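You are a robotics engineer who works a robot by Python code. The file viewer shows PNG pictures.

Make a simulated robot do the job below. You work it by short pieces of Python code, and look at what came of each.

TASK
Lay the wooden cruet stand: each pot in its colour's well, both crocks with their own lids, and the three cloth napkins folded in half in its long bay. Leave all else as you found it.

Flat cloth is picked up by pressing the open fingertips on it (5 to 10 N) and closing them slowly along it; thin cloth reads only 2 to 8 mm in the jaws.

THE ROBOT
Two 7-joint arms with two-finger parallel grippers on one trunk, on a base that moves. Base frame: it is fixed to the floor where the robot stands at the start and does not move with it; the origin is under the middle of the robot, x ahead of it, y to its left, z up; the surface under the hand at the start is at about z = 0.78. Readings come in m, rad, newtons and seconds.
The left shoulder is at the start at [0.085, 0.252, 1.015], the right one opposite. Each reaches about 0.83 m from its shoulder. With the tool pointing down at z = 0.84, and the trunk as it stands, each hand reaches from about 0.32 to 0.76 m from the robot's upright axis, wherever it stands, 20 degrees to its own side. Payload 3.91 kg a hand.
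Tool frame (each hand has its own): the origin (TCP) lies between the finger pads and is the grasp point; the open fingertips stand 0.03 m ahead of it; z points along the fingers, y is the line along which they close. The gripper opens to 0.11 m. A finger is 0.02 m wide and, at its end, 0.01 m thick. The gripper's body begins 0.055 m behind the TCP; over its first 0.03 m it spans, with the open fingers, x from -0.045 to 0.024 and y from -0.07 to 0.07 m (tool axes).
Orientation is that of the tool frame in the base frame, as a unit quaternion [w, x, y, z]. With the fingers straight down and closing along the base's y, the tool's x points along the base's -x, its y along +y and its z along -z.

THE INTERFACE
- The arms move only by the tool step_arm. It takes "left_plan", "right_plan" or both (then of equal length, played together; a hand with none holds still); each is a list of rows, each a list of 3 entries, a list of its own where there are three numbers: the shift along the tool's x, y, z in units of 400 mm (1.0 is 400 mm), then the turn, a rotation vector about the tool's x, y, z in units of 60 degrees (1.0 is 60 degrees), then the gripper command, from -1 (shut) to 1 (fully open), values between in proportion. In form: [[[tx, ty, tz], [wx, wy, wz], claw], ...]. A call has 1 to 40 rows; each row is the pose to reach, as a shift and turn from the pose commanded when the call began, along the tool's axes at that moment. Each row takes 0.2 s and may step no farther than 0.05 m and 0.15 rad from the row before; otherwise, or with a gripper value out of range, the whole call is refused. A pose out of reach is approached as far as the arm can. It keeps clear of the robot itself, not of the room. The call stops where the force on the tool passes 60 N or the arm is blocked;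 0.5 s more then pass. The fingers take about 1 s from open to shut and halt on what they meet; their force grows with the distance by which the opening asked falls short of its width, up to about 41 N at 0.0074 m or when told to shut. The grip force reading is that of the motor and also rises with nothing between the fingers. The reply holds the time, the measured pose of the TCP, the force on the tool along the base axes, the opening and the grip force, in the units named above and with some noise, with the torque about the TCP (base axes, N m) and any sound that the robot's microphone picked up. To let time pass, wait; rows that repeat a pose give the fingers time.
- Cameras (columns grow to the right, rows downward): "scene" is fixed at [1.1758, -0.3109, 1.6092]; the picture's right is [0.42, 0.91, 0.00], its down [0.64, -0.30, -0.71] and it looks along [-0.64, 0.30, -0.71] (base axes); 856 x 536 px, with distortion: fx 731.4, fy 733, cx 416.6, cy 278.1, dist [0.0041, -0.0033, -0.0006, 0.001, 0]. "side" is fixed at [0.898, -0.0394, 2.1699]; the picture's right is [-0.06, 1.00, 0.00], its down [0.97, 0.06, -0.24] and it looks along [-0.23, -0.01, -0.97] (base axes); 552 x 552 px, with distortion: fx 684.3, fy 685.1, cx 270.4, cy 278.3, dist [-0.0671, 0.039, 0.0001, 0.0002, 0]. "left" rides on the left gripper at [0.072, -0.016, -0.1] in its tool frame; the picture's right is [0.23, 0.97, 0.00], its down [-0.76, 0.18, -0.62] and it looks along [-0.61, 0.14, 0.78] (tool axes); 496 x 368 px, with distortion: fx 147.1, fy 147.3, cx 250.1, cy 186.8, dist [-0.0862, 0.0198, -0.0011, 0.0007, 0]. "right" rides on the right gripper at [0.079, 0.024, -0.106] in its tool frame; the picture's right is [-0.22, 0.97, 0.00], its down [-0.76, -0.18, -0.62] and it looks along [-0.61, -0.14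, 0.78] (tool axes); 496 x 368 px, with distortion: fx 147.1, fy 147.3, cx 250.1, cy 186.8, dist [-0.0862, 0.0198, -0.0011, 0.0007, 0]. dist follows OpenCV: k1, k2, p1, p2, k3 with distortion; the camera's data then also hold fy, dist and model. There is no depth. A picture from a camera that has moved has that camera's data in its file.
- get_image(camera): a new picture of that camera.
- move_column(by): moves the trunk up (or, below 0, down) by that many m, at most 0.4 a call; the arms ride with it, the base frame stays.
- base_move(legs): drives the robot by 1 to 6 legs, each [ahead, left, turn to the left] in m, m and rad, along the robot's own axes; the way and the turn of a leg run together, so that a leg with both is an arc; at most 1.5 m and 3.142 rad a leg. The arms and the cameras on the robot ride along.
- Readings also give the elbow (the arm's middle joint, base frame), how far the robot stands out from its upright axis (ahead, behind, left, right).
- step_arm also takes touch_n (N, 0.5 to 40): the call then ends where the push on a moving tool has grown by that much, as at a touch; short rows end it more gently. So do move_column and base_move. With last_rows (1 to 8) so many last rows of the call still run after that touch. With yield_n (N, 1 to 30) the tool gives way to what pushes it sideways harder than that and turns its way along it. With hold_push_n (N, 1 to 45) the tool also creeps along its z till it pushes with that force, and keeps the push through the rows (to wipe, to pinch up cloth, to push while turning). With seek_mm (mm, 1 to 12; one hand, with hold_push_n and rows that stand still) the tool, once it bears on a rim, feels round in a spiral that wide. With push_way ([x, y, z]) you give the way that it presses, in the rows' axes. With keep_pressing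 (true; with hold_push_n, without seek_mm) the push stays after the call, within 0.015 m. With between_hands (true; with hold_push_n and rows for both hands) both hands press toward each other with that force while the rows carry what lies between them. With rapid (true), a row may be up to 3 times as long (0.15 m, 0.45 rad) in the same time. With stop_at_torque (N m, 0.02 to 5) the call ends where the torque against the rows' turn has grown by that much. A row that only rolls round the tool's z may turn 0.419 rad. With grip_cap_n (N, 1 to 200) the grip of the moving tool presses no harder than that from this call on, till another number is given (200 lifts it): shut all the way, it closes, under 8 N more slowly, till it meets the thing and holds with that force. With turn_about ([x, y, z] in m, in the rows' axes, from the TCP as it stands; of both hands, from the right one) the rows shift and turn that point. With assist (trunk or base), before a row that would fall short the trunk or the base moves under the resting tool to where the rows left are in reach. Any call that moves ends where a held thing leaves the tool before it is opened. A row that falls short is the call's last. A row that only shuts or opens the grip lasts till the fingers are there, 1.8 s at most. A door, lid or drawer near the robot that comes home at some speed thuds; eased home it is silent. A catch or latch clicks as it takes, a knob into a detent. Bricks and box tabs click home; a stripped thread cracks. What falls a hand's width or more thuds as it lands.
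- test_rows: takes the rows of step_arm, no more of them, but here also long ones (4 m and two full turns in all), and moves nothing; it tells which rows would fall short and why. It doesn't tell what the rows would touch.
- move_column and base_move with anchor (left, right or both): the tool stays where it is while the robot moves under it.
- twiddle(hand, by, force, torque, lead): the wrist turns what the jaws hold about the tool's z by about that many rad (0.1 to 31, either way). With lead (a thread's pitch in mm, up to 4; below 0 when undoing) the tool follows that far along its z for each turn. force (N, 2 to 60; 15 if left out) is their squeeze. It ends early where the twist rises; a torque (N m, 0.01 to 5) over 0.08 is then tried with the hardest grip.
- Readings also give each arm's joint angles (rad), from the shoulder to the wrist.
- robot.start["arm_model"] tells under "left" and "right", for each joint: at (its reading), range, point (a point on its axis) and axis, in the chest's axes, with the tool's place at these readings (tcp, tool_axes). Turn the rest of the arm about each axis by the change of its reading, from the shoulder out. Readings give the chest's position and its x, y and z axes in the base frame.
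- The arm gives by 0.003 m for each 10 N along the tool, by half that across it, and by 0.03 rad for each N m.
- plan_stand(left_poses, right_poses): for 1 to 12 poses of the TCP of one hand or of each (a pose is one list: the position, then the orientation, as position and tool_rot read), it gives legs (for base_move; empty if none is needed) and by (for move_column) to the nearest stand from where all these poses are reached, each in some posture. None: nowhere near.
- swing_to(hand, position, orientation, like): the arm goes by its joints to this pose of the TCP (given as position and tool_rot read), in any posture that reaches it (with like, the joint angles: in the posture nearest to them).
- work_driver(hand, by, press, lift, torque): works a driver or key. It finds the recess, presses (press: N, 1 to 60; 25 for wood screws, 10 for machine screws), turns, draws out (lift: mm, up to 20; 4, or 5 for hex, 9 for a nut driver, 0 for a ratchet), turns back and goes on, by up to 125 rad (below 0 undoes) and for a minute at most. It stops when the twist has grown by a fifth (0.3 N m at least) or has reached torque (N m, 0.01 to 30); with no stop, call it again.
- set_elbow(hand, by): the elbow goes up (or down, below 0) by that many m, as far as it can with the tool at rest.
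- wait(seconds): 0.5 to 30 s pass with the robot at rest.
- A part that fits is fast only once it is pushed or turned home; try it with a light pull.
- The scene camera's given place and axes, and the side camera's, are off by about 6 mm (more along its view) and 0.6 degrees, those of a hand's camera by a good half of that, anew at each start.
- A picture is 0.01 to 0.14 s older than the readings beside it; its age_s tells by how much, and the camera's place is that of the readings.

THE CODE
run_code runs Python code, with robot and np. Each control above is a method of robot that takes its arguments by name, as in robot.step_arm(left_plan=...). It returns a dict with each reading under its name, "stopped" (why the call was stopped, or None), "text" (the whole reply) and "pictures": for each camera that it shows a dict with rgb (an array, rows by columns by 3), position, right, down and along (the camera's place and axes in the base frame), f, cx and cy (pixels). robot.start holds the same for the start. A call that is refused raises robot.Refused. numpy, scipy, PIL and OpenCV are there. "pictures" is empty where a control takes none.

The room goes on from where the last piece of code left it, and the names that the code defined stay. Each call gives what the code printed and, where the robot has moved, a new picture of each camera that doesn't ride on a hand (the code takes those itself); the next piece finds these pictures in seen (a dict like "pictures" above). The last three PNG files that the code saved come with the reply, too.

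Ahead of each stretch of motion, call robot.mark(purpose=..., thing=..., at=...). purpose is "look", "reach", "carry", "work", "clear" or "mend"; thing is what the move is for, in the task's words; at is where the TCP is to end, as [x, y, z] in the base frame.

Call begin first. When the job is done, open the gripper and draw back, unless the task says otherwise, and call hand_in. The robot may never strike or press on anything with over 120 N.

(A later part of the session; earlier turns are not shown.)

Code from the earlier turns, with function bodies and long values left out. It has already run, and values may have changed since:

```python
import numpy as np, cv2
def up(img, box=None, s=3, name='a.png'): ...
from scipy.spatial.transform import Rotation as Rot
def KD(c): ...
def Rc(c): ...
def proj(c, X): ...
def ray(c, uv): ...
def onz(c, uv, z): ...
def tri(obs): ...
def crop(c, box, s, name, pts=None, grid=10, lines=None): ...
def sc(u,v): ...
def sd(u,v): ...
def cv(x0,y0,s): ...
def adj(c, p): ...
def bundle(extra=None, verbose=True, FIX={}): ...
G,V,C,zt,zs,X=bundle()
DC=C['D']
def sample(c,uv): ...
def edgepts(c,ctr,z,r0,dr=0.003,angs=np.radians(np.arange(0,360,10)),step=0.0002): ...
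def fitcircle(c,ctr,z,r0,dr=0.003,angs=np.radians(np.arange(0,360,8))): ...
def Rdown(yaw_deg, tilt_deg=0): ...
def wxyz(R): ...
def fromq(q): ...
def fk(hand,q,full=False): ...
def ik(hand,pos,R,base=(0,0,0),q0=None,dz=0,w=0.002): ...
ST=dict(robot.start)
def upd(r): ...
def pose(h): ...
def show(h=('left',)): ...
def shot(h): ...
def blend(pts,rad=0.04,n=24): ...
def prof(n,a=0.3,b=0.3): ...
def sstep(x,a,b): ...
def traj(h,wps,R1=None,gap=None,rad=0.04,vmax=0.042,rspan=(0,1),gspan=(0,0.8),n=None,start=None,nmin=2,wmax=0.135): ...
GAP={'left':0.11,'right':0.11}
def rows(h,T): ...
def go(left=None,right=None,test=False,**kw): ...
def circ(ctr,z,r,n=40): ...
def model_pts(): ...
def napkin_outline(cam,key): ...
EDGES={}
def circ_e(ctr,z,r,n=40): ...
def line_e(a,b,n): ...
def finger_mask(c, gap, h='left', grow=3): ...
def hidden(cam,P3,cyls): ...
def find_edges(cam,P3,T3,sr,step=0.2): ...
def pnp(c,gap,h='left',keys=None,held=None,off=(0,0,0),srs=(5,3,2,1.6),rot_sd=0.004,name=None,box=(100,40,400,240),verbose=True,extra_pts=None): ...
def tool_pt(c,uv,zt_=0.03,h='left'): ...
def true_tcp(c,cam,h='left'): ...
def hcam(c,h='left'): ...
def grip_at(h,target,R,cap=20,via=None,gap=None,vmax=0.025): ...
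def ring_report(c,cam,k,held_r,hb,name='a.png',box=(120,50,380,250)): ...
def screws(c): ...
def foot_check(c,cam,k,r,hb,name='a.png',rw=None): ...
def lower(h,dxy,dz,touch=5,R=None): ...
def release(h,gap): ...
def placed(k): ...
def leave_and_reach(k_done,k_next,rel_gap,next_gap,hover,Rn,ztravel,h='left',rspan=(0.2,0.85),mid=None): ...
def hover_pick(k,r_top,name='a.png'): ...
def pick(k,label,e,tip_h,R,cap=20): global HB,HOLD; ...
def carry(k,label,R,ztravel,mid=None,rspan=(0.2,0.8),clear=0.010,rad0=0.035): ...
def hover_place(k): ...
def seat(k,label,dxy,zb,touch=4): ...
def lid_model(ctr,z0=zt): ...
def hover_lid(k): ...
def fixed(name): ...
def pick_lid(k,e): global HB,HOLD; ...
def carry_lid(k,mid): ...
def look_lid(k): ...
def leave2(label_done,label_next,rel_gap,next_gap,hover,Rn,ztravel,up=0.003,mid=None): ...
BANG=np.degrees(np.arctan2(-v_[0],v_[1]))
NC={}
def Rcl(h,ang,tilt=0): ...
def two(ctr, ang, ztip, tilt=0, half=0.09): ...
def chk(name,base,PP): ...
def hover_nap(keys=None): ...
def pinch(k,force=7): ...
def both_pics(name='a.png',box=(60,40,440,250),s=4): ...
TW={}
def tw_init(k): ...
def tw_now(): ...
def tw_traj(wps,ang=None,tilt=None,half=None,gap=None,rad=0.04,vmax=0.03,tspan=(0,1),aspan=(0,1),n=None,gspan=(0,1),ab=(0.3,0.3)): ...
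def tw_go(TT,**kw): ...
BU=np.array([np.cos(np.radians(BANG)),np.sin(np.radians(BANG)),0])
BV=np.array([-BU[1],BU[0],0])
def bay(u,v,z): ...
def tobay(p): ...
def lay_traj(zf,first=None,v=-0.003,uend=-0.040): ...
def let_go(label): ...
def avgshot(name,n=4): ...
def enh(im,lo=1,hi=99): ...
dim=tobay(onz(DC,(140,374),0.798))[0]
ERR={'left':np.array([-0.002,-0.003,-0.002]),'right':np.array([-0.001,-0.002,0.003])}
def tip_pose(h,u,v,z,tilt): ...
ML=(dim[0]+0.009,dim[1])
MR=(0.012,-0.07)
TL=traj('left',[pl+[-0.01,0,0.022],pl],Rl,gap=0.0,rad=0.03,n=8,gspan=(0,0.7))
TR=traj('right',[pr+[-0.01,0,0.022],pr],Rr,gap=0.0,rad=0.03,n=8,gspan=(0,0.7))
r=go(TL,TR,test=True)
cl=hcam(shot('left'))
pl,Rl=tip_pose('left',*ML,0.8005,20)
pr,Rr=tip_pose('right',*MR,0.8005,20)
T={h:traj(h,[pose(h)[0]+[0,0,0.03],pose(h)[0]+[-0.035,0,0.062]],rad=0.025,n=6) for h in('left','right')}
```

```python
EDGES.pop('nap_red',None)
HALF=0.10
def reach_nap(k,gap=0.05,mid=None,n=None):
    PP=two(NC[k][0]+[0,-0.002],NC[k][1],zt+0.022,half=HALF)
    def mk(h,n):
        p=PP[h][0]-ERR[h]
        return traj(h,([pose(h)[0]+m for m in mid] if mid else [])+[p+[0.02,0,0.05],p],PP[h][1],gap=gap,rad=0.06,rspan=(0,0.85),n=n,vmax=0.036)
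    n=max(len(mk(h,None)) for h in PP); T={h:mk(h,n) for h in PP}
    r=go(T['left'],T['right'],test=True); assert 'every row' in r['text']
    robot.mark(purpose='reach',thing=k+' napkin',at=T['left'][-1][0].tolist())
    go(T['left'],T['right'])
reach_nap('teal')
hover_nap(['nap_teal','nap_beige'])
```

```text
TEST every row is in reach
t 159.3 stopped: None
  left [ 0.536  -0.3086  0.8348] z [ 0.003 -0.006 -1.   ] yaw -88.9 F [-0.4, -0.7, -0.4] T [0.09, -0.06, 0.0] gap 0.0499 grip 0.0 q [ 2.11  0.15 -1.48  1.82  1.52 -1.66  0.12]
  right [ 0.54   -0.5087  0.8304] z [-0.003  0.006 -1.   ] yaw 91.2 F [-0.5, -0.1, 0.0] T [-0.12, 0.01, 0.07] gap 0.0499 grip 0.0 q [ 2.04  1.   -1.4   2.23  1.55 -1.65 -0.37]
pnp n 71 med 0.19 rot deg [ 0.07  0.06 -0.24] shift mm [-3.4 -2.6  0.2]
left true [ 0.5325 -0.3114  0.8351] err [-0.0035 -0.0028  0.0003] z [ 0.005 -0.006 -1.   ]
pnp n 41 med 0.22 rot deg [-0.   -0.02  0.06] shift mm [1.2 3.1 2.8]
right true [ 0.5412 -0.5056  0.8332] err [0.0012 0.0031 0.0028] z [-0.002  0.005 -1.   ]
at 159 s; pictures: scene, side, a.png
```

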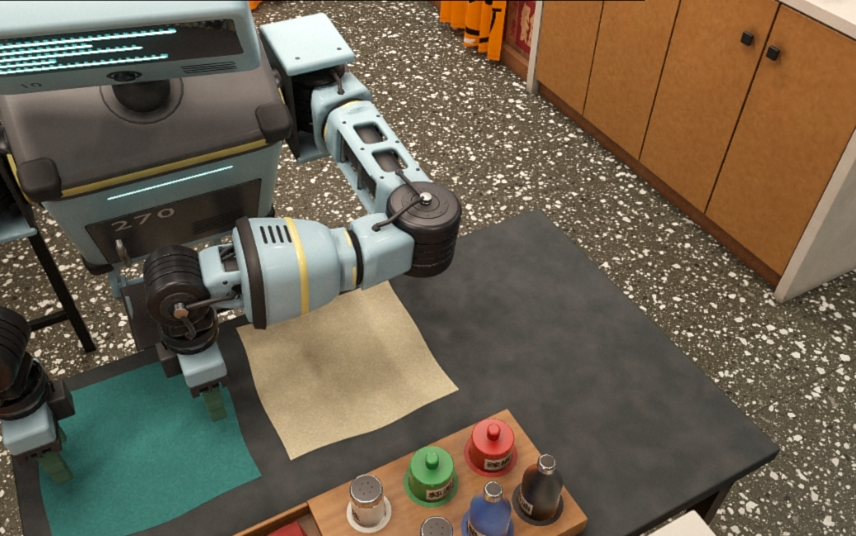

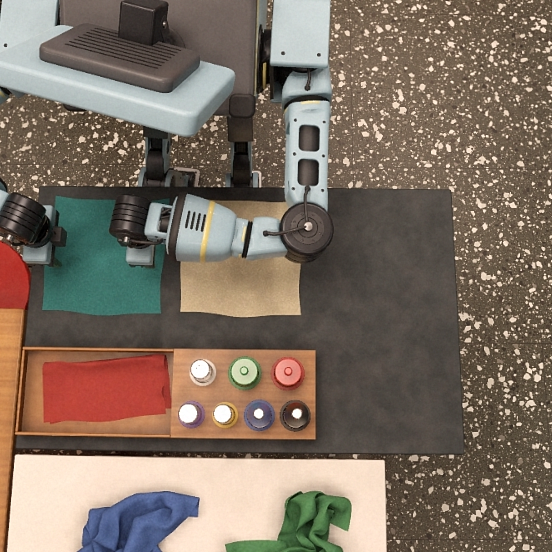

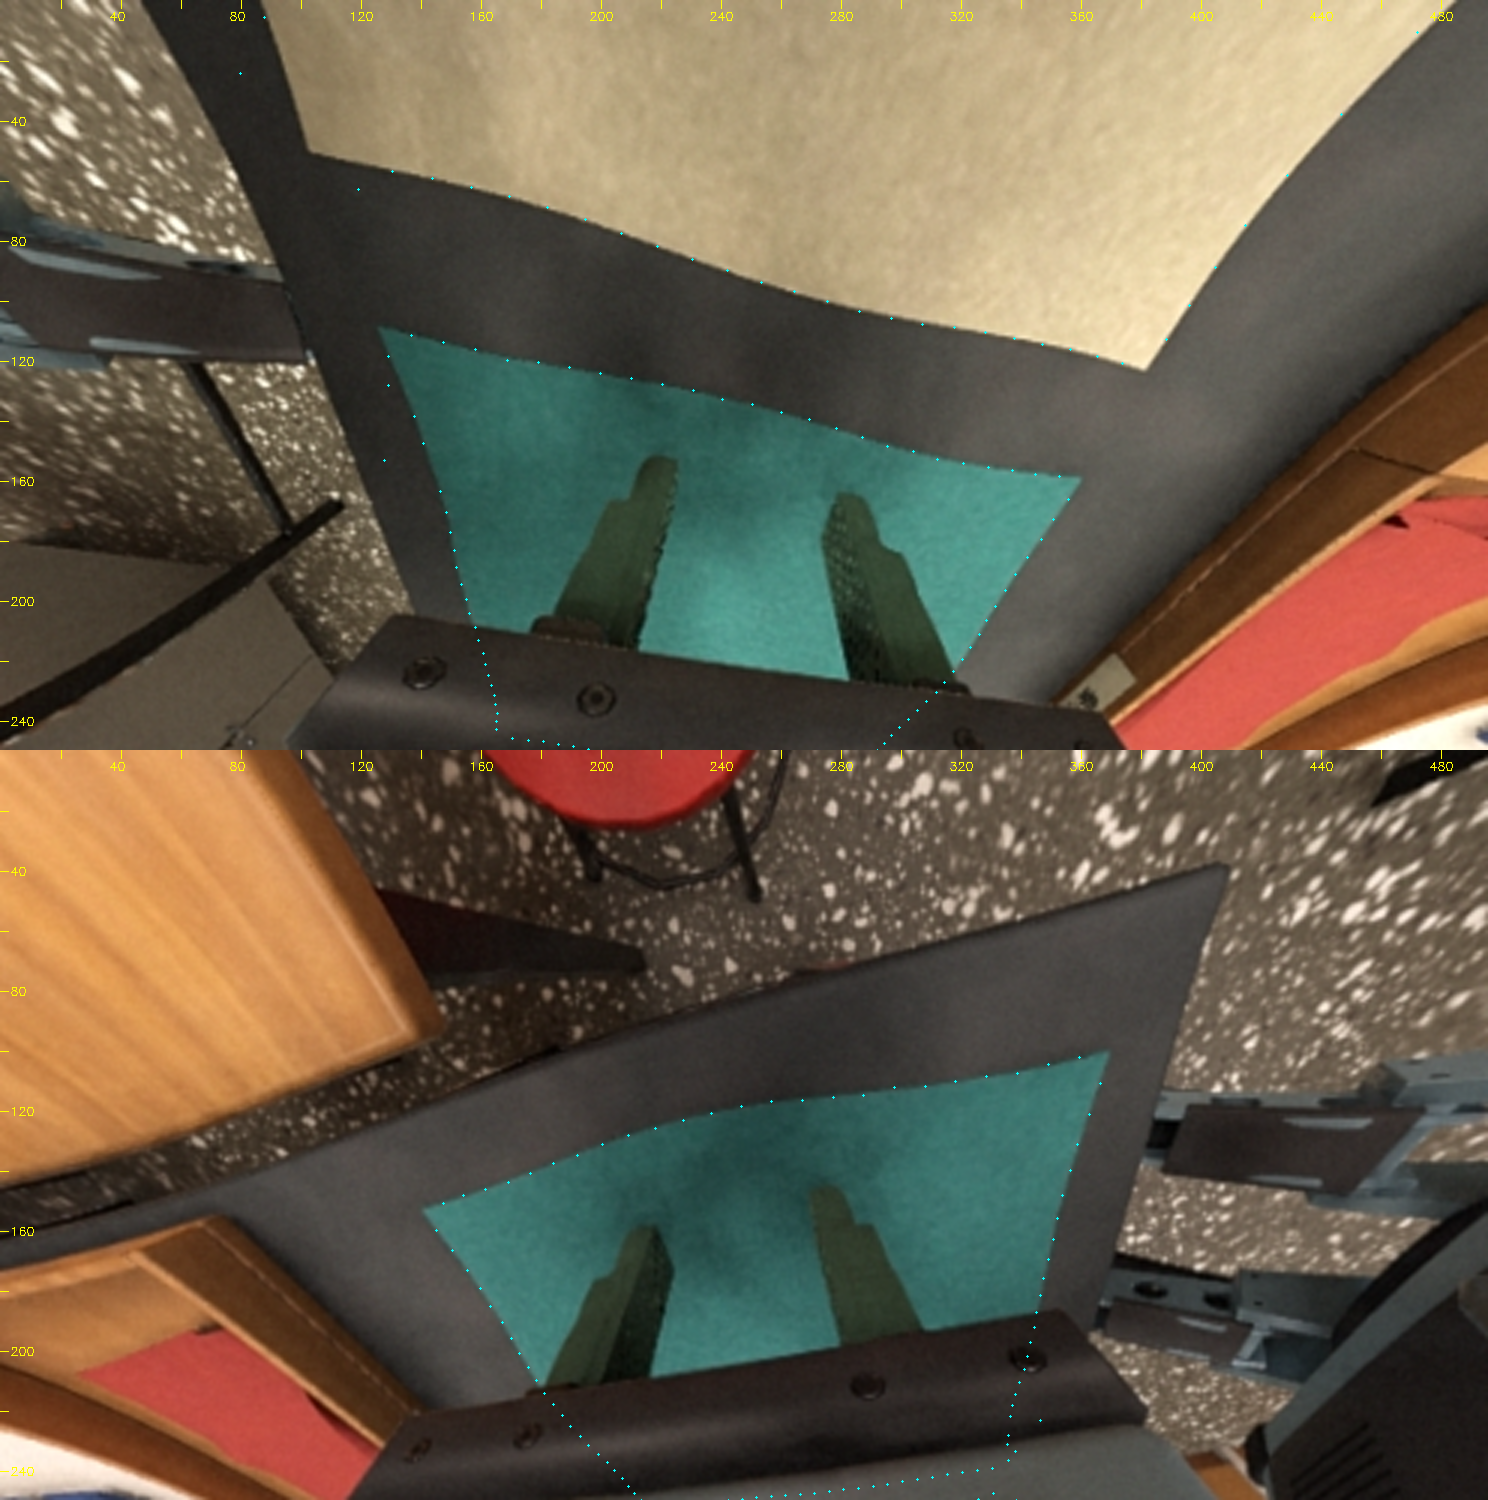

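```python
def press_nap(k,force=7):
    PP=two(NC[k][0]+[0,-0.002],NC[k][1],zt+0.003,half=HALF)
    robot.mark(purpose='reach',thing=k+' napkin',at=(PP['left'][0]-ERR['left']-[0,0,0.003]).tolist())
    T={}
    for h in PP:
        R0=pose(h)[1]; Rh=Rot.from_rotvec((PP[h][1]*R0.inv()).as_rotvec()*0.5)*R0
        T[h]=traj(h,[PP[h][0]-ERR[h]+[0,0,0.008],PP[h][0]-ERR[h]],Rh,n=4,rad=0.008)
    go(T['left'],T['right'])
    Z={h:(np.array(ST[h+'_wrist_force']),np.array(ST[h+'_wrist_torque'])) for h in PP}
    robot.mark(purpose='work',thing=k+' napkin',at=(PP['left'][0]-ERR['left']-[0,0,0.003]).tolist())
    T={h:[(*pose(h),GAP[h])]*5 for h in PP}
    go(T['left'],T['right'],hold_push_n=force)
    for h in PP:
        F=np.array(ST[h+'_wrist_force'])-Z[h][0]; M=np.array(ST[h+'_wrist_torque'])-Z[h][1]
        print(h,'dF',F,'dM',M,'centre of pressure x (mm)',round((-M[1]-0.03*F[0])/F[2]*1000,1))
press_nap('teal')
both_pics()
```

```text
t 160.4 stopped: None
  left [ 0.5382 -0.309   0.8142] z [-0.004  0.004 -1.   ] yaw -88.5 F [-0.5, -0.3, -0.3] T [0.04, -0.09, -0.01] gap 0.0499 grip 0.1 q [ 2.08  0.14 -1.51  1.81  1.49 -1.64  0.11]
  right [ 0.5376 -0.5145  0.812 ] z [ 0.001 -0.007 -1.   ] yaw 91.1 F [-0.9, 0.0, 0.0] T [-0.12, -0.05, 0.07] gap 0.0499 grip 0.1 q [ 2.01  1.02 -1.43  2.24  1.49 -1.63 -0.38]
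t 161.6 stopped: None
  left [ 0.5377 -0.3089  0.8131] z [ 0.003  0.    -1.   ] yaw -88.5 F [-0.4, -1.7, 6.5] T [0.11, -0.03, 0.02] gap 0.0499 grip 0.2 q [ 2.07  0.14 -1.51  1.81  1.48 -1.64  0.11]
  right [ 0.5374 -0.5142  0.8088] z [ 0.    -0.008 -1.   ] yaw 91.1 F [0.1, -0.2, 6.9] T [-0.15, 0.12, 0.07] gap 0.0499 grip 0.0 q [ 2.    1.01 -1.43  2.24  1.49 -1.63 -0.38]
left dF [ 0.1 -1.4  6.8] dM [0.07 0.06 0.03] centre of pressure x (mm) -9.3
right dF [ 1.  -0.2  6.9] dM [-0.03  0.17  0.  ] centre of pressure x (mm) -29.0
at 162 s; pictures: scene, side, a.png
```

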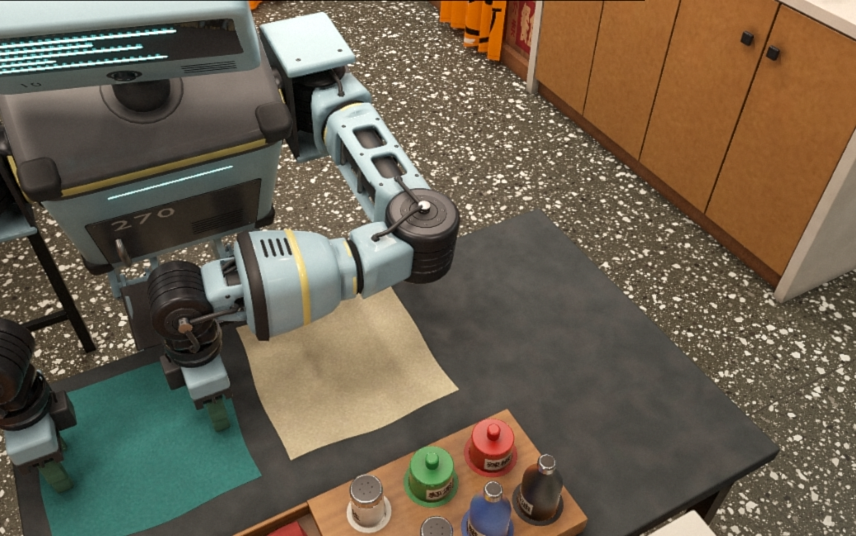

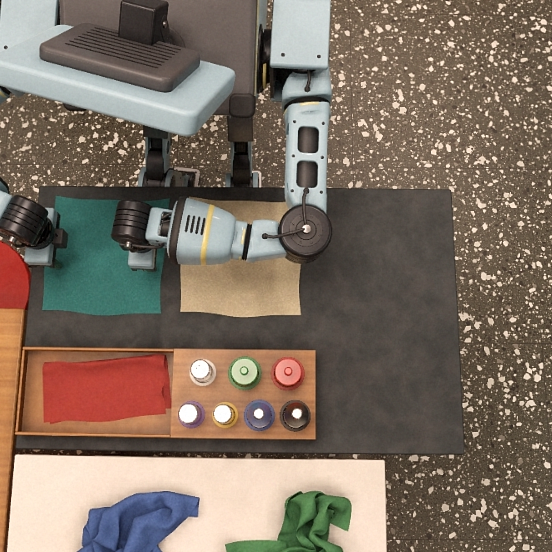

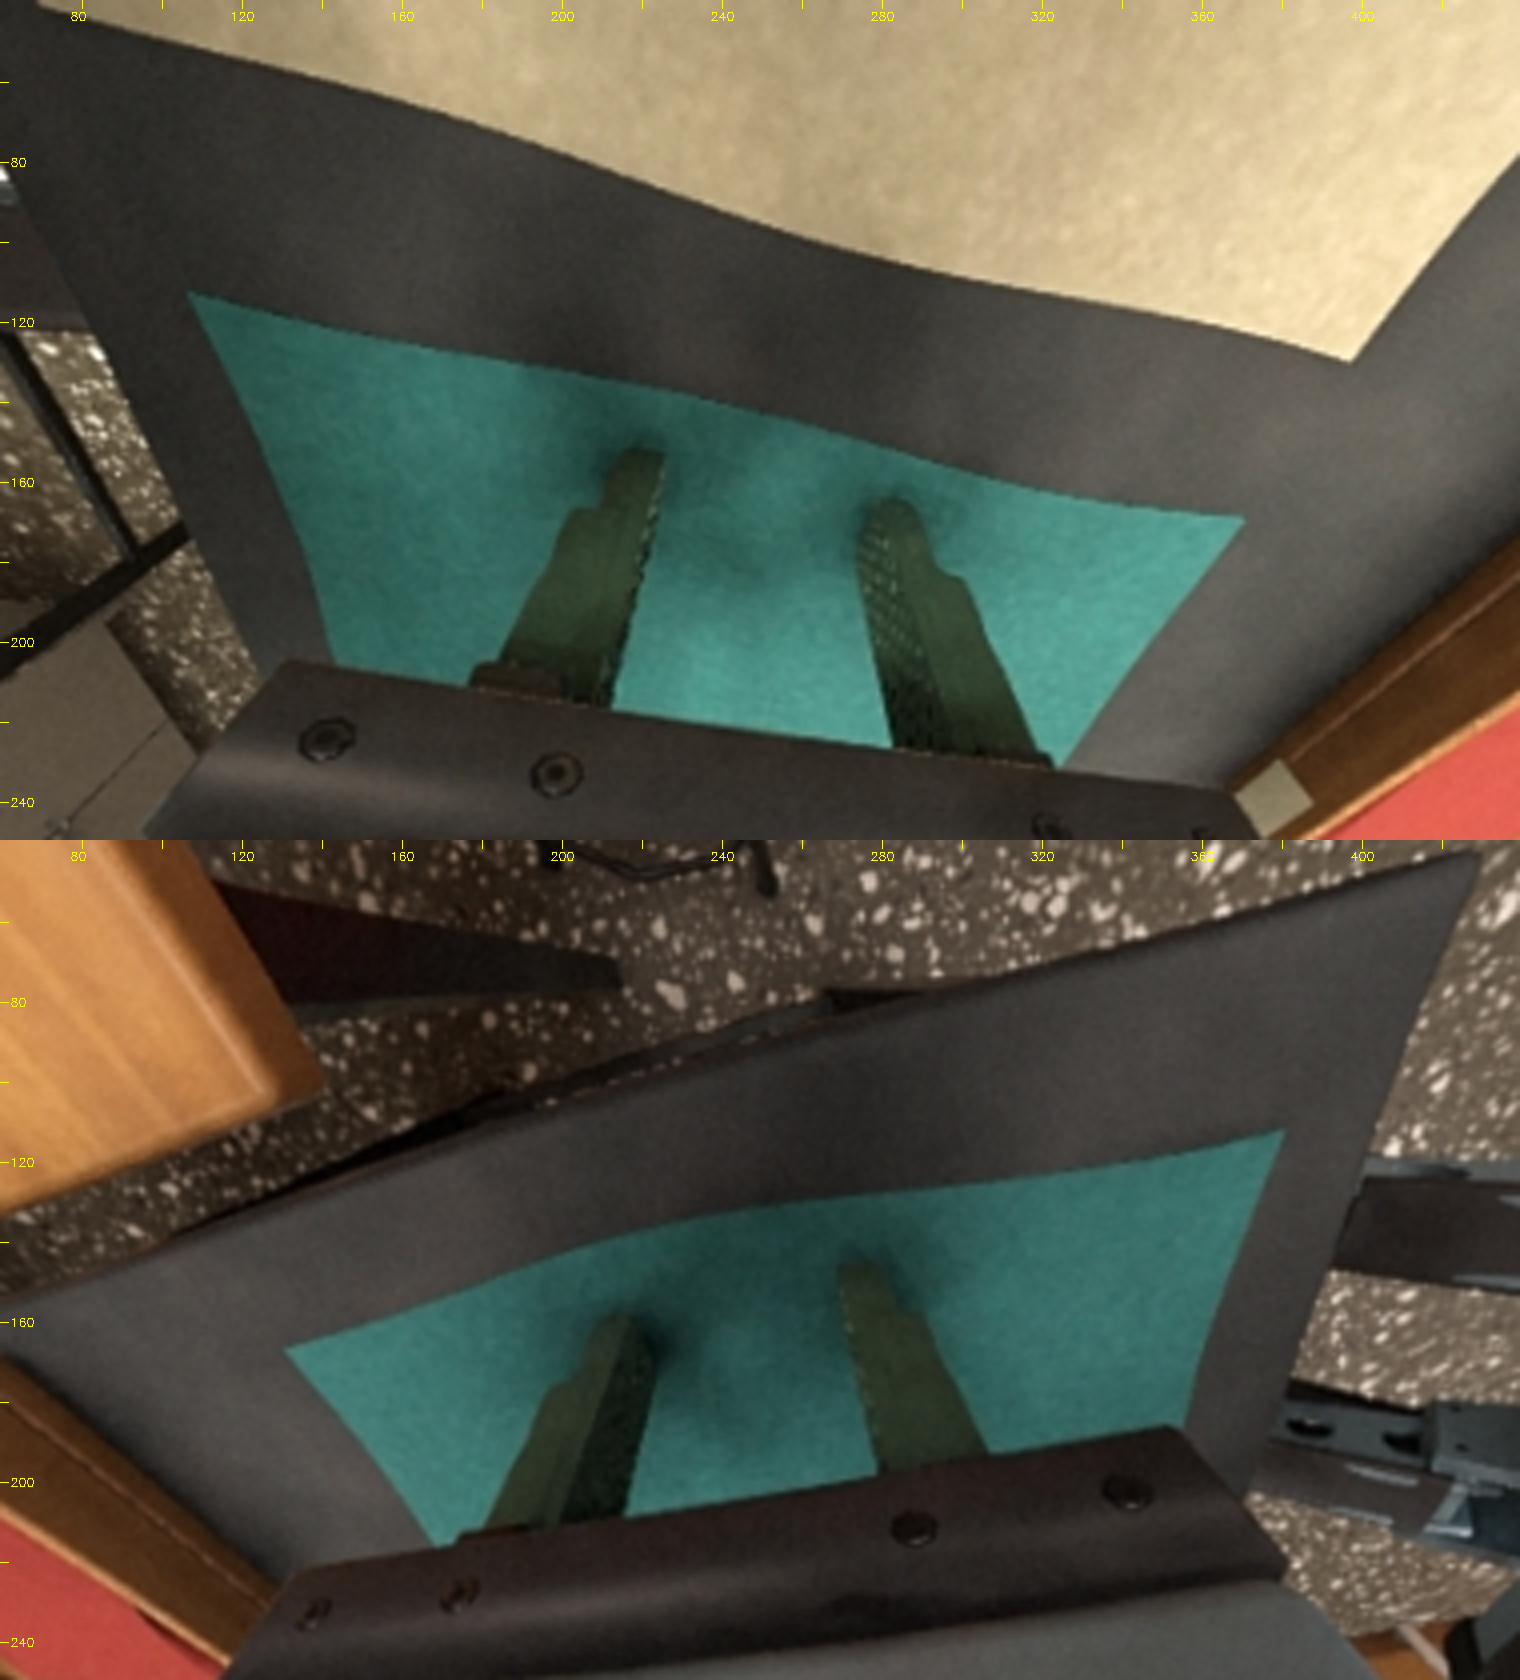

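```python
def close_nap(th,force=7):
    T={}
    for h in('left','right'):
        p,R=pose(h); g=GAP[h]; R=Rot.from_rotvec([0,th[h],0])*R
        T[h]=[(p,R,g)]*2+[(p,R,x) for x in np.linspace(g,0,13)[1:]]+[(p,R,0.0)]
    return go(T['left'],T['right'],hold_push_n=force)
close_nap({'left':0.002,'right':0.006})
both_pics()
crop(fixed('scene'),(0,330,290,536),5,'b.png')
```

```text
t 167.2 stopped: None
  left [ 0.5378 -0.3089  0.8131] z [ 0.004  0.001 -1.   ] yaw -88.7 F [0.5, -0.3, 6.3] T [0.11, -0.06, -0.01] gap 0.0018 grip 41.3 q [ 2.07  0.14 -1.51  1.81  1.48 -1.64  0.11]
  right [ 0.5376 -0.5142  0.8088] z [ 0.001 -0.004 -1.   ] yaw 91.5 F [-0.3, 0.5, 6.4] T [-0.08, -0.03, 0.07] gap 0.0018 grip 41.0 q [ 2.    1.02 -1.43  2.24  1.49 -1.62 -0.38]
at 167 s; pictures: scene, side, a.png, b.png
```

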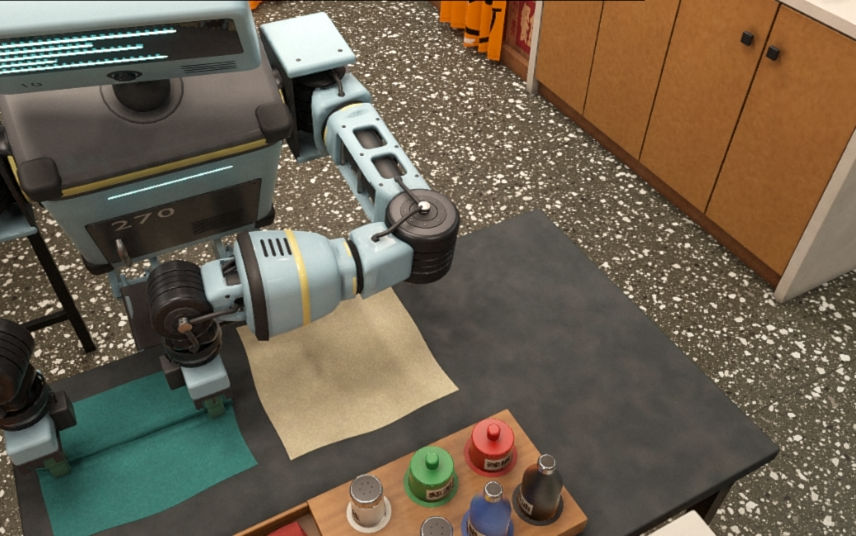

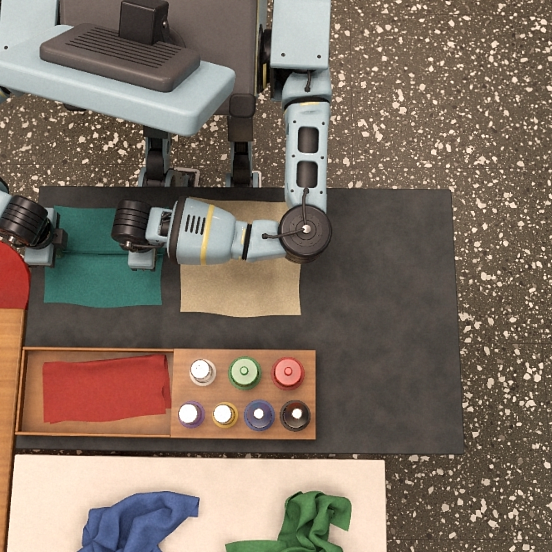

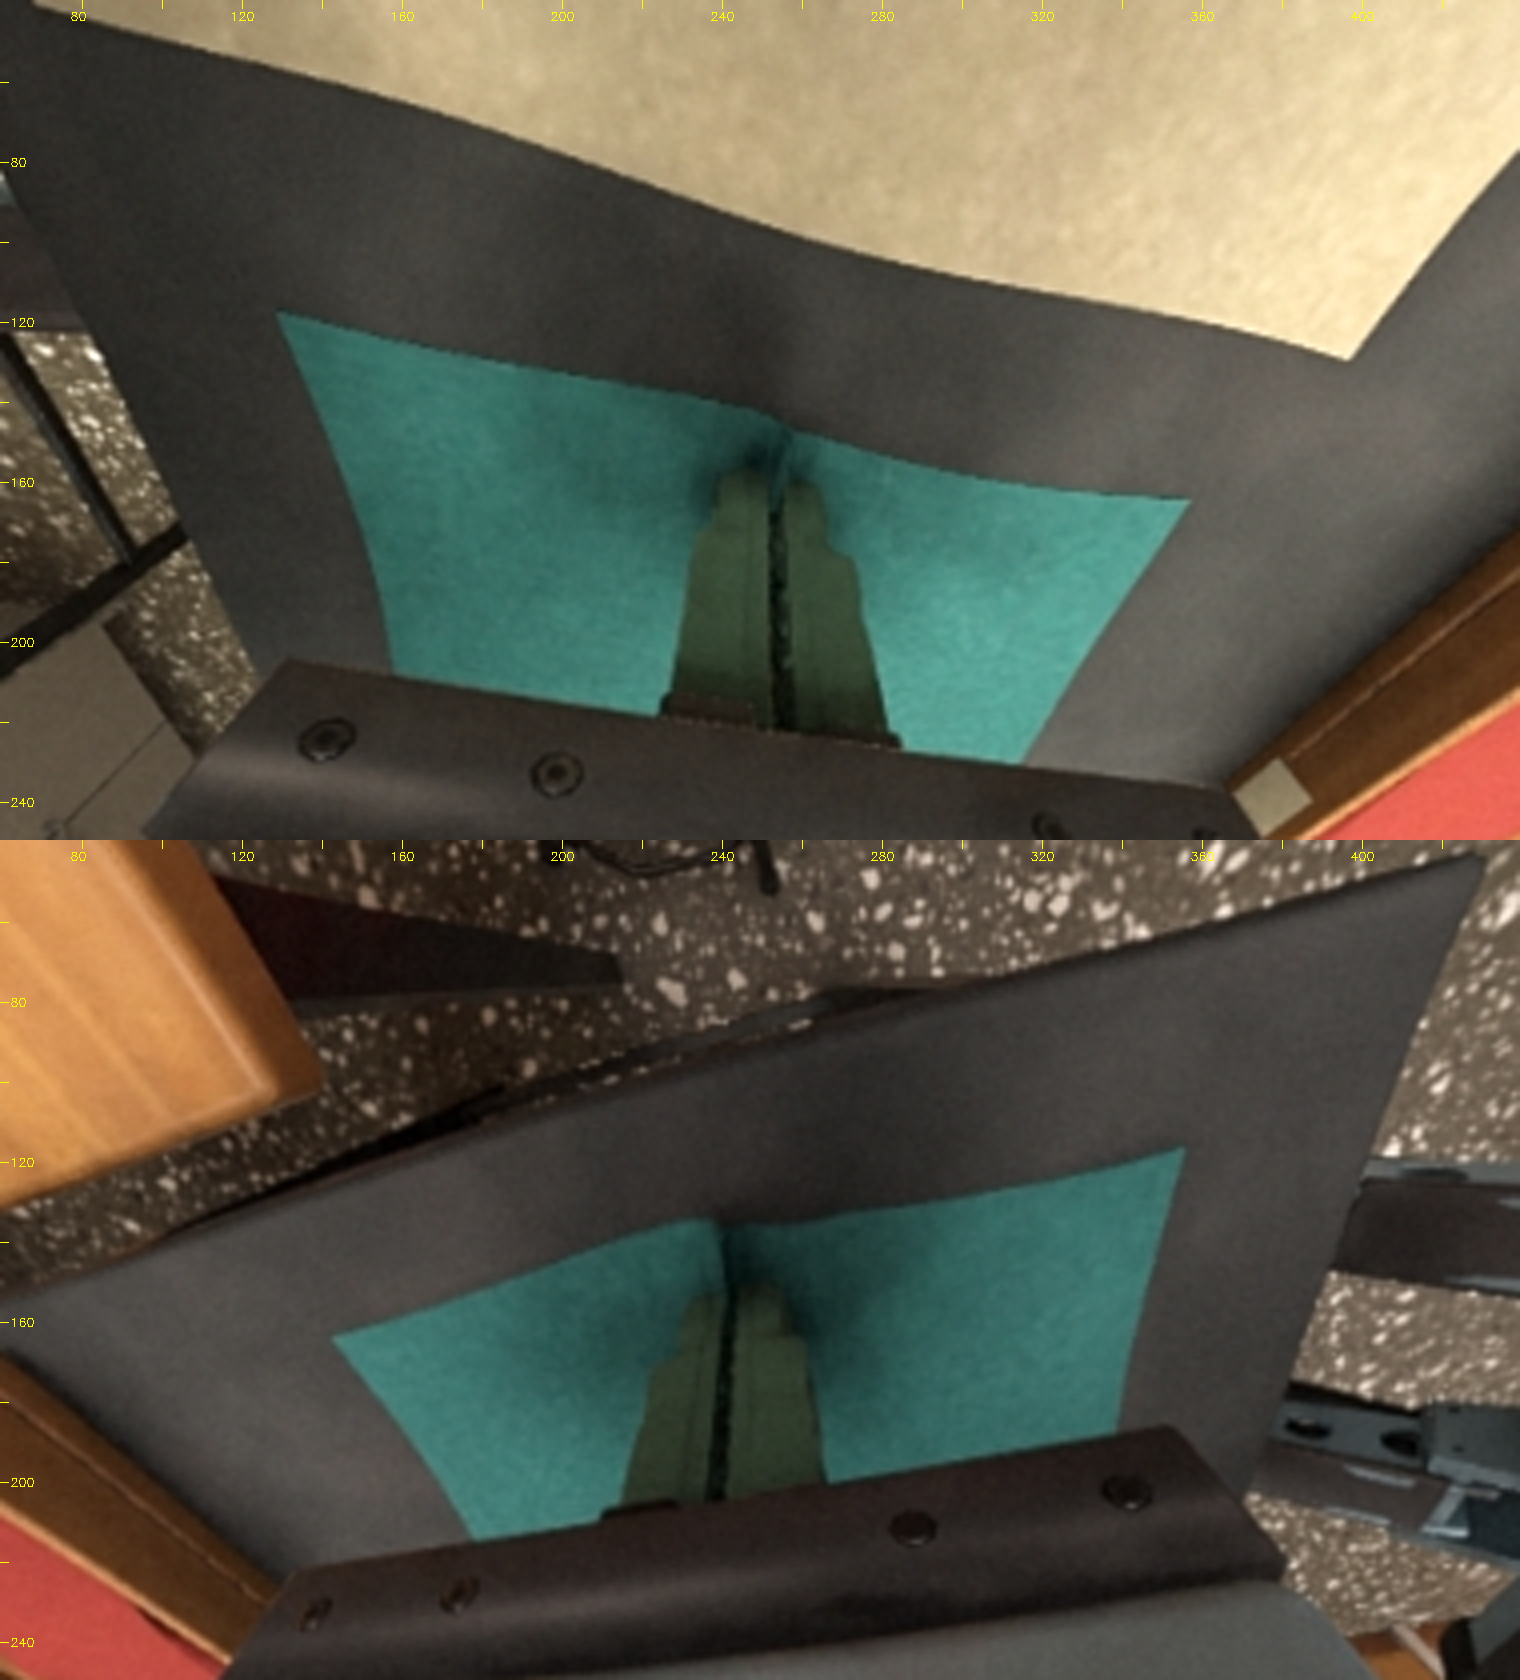

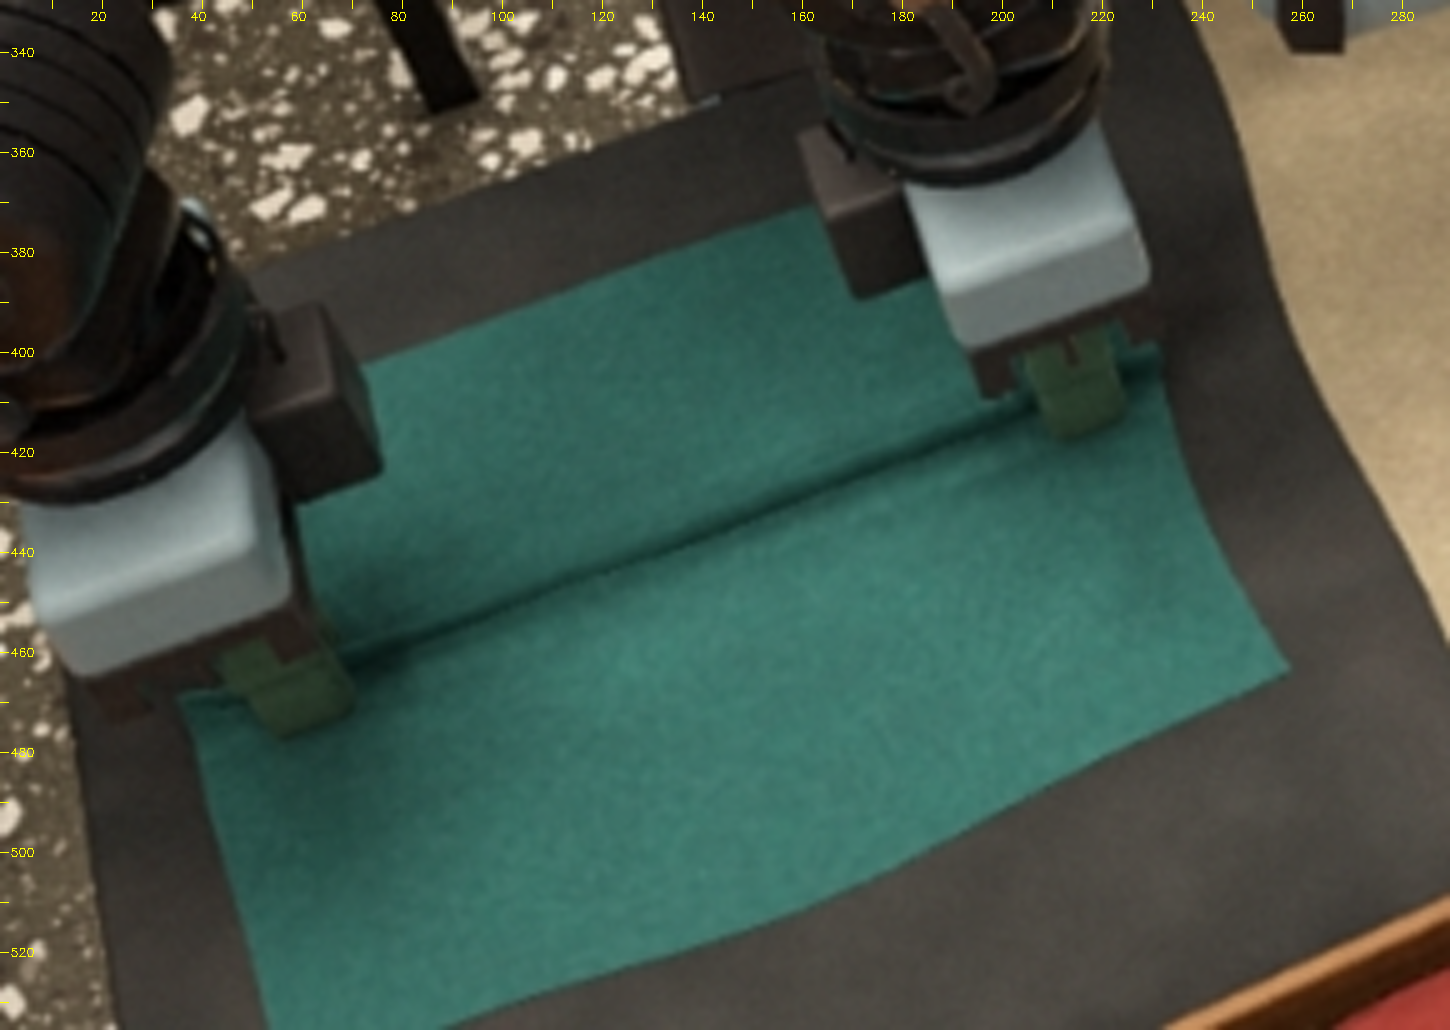

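```python
def tw_init(k):
    PP=two(NC[k][0]+[0,-0.002],NC[k][1],zt,half=HALF)
    TW['off']={h:pose(h)[0]-PP[h][0] for h in PP}
    TW['ang']=NC[k][1]; TW['tilt']=0.0; TW['half']=HALF
    print('offsets',TW['off'])
tw_init('teal')
c0,_,_=tw_now()
TT=tw_traj([c0+[0,0,0.10],c0+[0.07,0.005,0.175],bay(0.0,0.002,0.955),bay(0.098,0.002,0.93)],ang=BANG,tilt=45,half=HALF-0.0005,rad=[0.05,0.05,0.05],vmax=0.028,tspan=(0.22,0.9),aspan=(0.4,1))
robot.mark(purpose='carry',thing='teal napkin',at=TT[0]['left'][-1][0].tolist())
tw_go(TT)
both_pics()
crop(fixed('side'),(0,320,220,470),7,'b.png')
```

```text
offsets {'left': array([0.0036, 0.0026, 0.0015]), 'right': array([-0.0012, -0.0027, -0.0028])}
TEST every row is in reach
t 172.2 stopped: None
  left [ 0.9016 -0.2835  0.9473] z [ 0.702  0.029 -0.712] yaw -87.6 F [0.0, -1.2, -0.1] T [0.13, 0.01, 0.1] gap 0.0018 grip 40.5 q [ 2.28 -0.16 -1.55  0.59  1.03 -1.13 -0.67]
  right [ 0.9065 -0.4906  0.9428] z [ 0.701  0.031 -0.712] yaw 92.5 F [-1.3, -0.4, -0.7] T [-0.01, -0.06, 0.11] gap 0.0018 grip 40.9 q [ 2.17  0.48 -1.37  1.13  1.03 -1.11 -0.91]
now (array([ 0.9239, -0.3861,  0.9243]), np.float64(2.7418796088165593), np.float64(0.10096988719653112))
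at 173 s; pictures: scene, side, a.png, b.png
```

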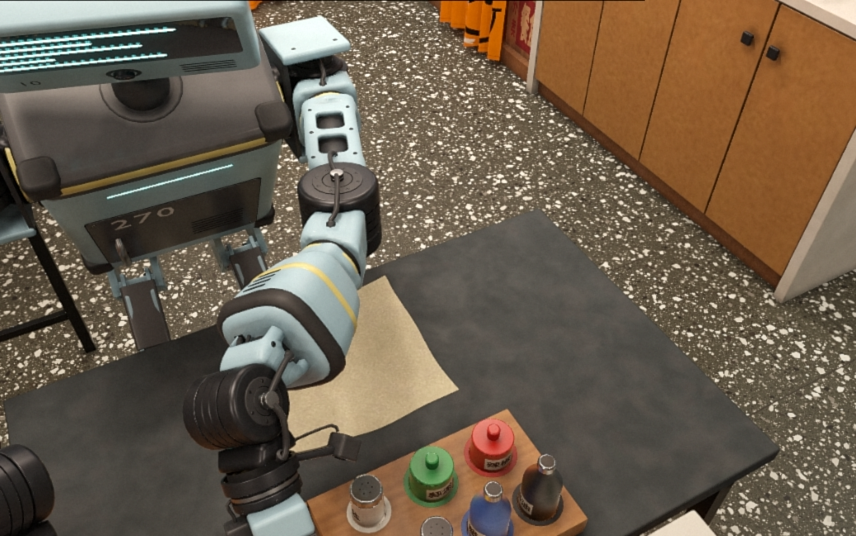

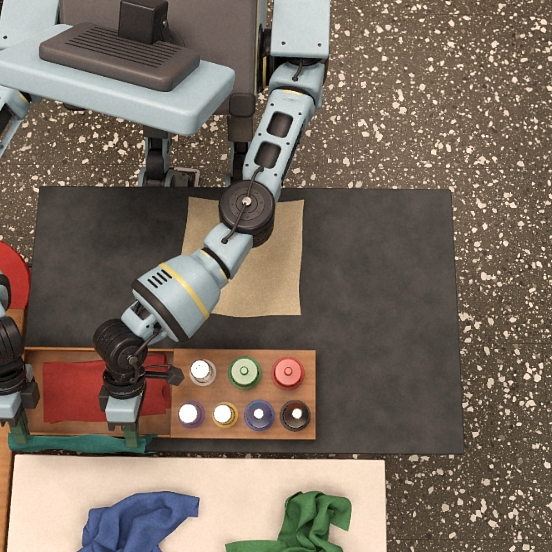

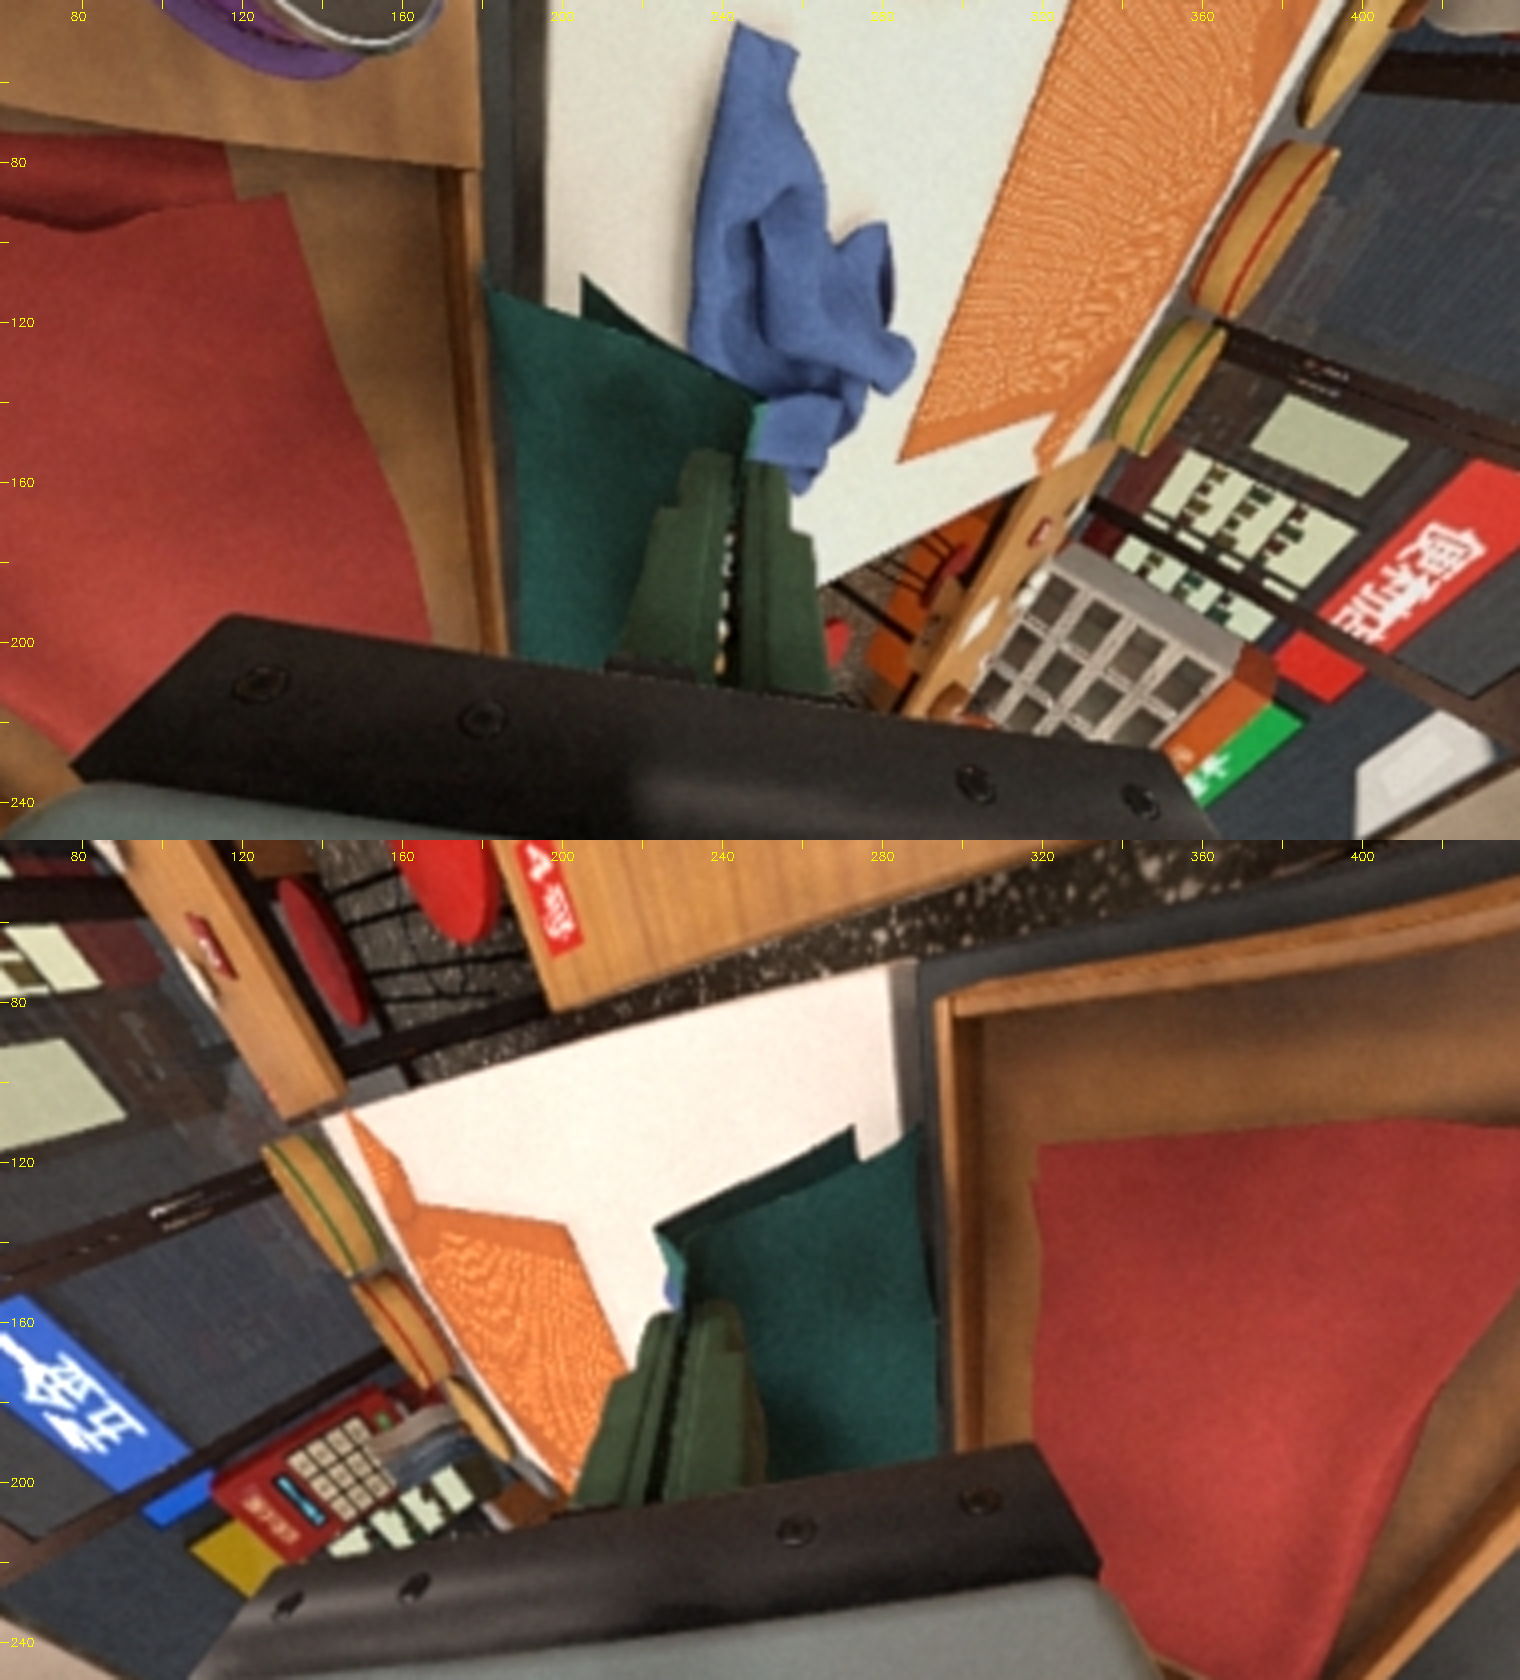

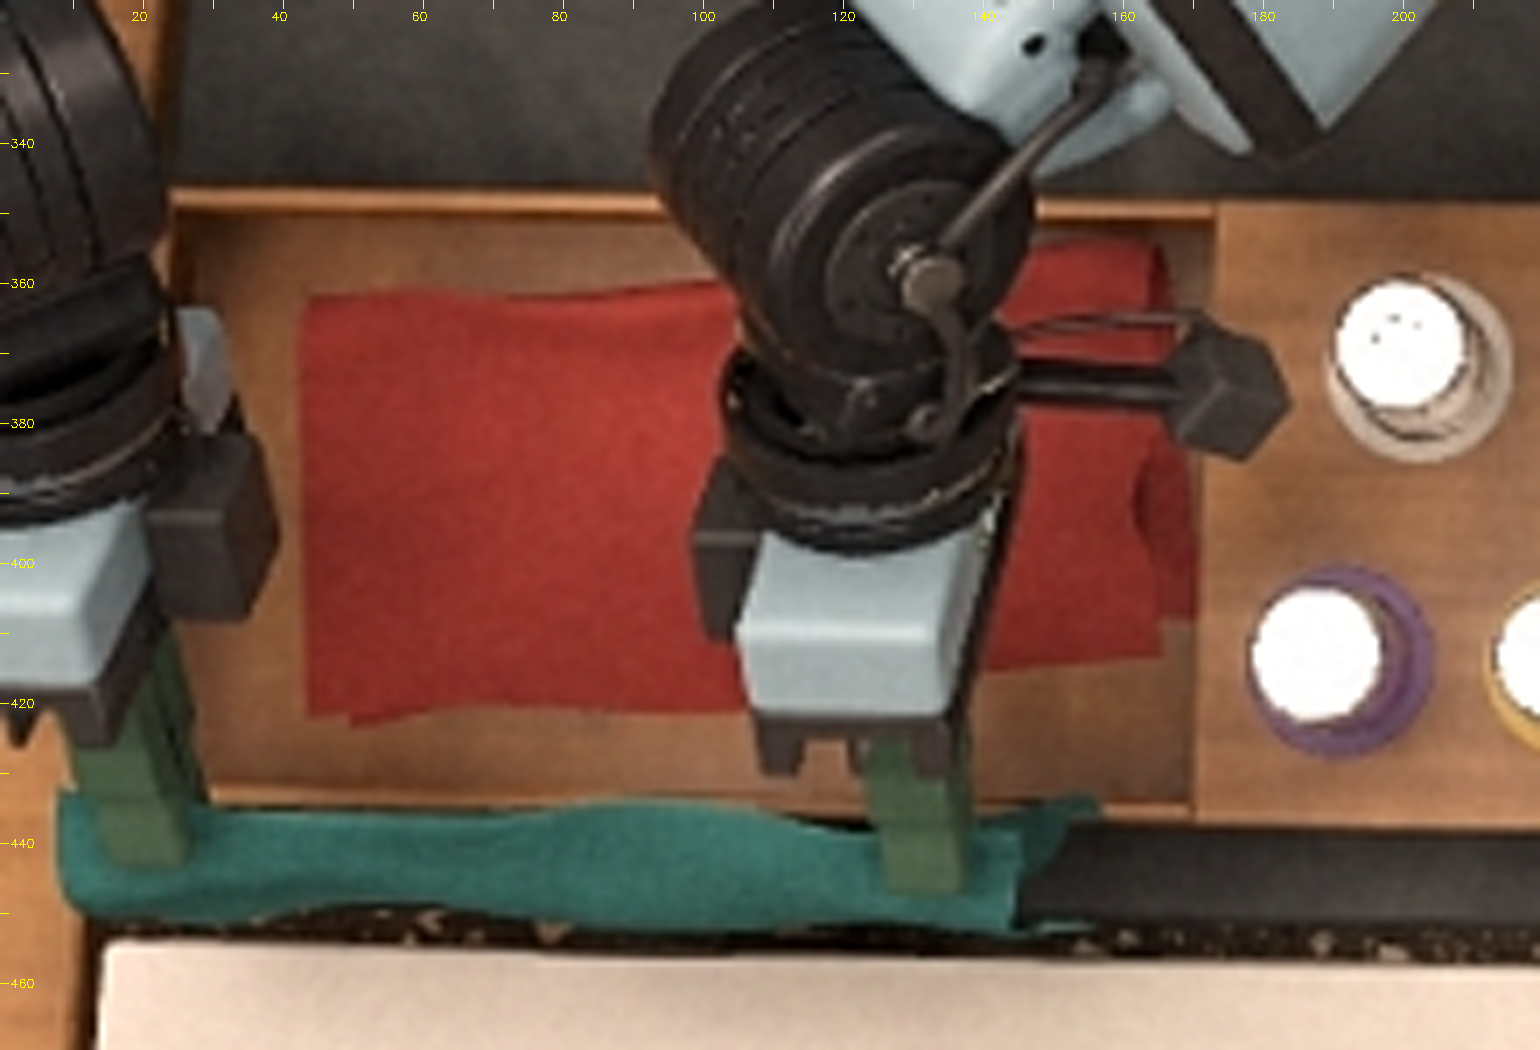

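```python
def lay2(zf,v=0.003,uend=-0.042,uout=0.107):
    wps=[bay(uout,v,0.915),bay(uout-0.003,v,0.896),bay(0.025,v,0.866),bay(uend,v,zf+0.011)]
    return tw_traj(wps,ang=BANG,tilt=45,rad=[0.01,0.015,0.05],vmax=0.013,ab=(0.15,0.2))
TW['half']=0.1003
TT=lay2(0.7985)
robot.mark(purpose='carry',thing='teal napkin',at=TT[0]['left'][-1][0].tolist())
tw_go(TT)
both_pics()
crop(fixed('side'),(0,310,220,460),7,'b.png')
```

```text
TEST every row is in reach
t 177.2 stopped: None
  left [ 0.7614 -0.2902  0.8319] z [ 0.707  0.038 -0.706] yaw -86.9 F [0.5, -1.0, 0.1] T [0.1, 0.08, 0.09] gap 0.0018 grip 40.5 q [ 2.17  0.13 -1.72  1.5   0.78 -1.36  0.  ]
  right [ 0.7649 -0.4955  0.8278] z [ 0.707  0.036 -0.706] yaw 92.6 F [-0.7, -0.1, -0.6] T [-0.03, 0.01, 0.08] gap 0.0018 grip 40.8 q [ 1.96  0.83 -1.46  1.86  0.72 -1.15 -0.44]
now (array([ 0.7832, -0.3917,  0.8093]), np.float64(2.375169213863724), np.float64(0.10008543439685975))
at 177 s; pictures: scene, side, a.png, b.png
```

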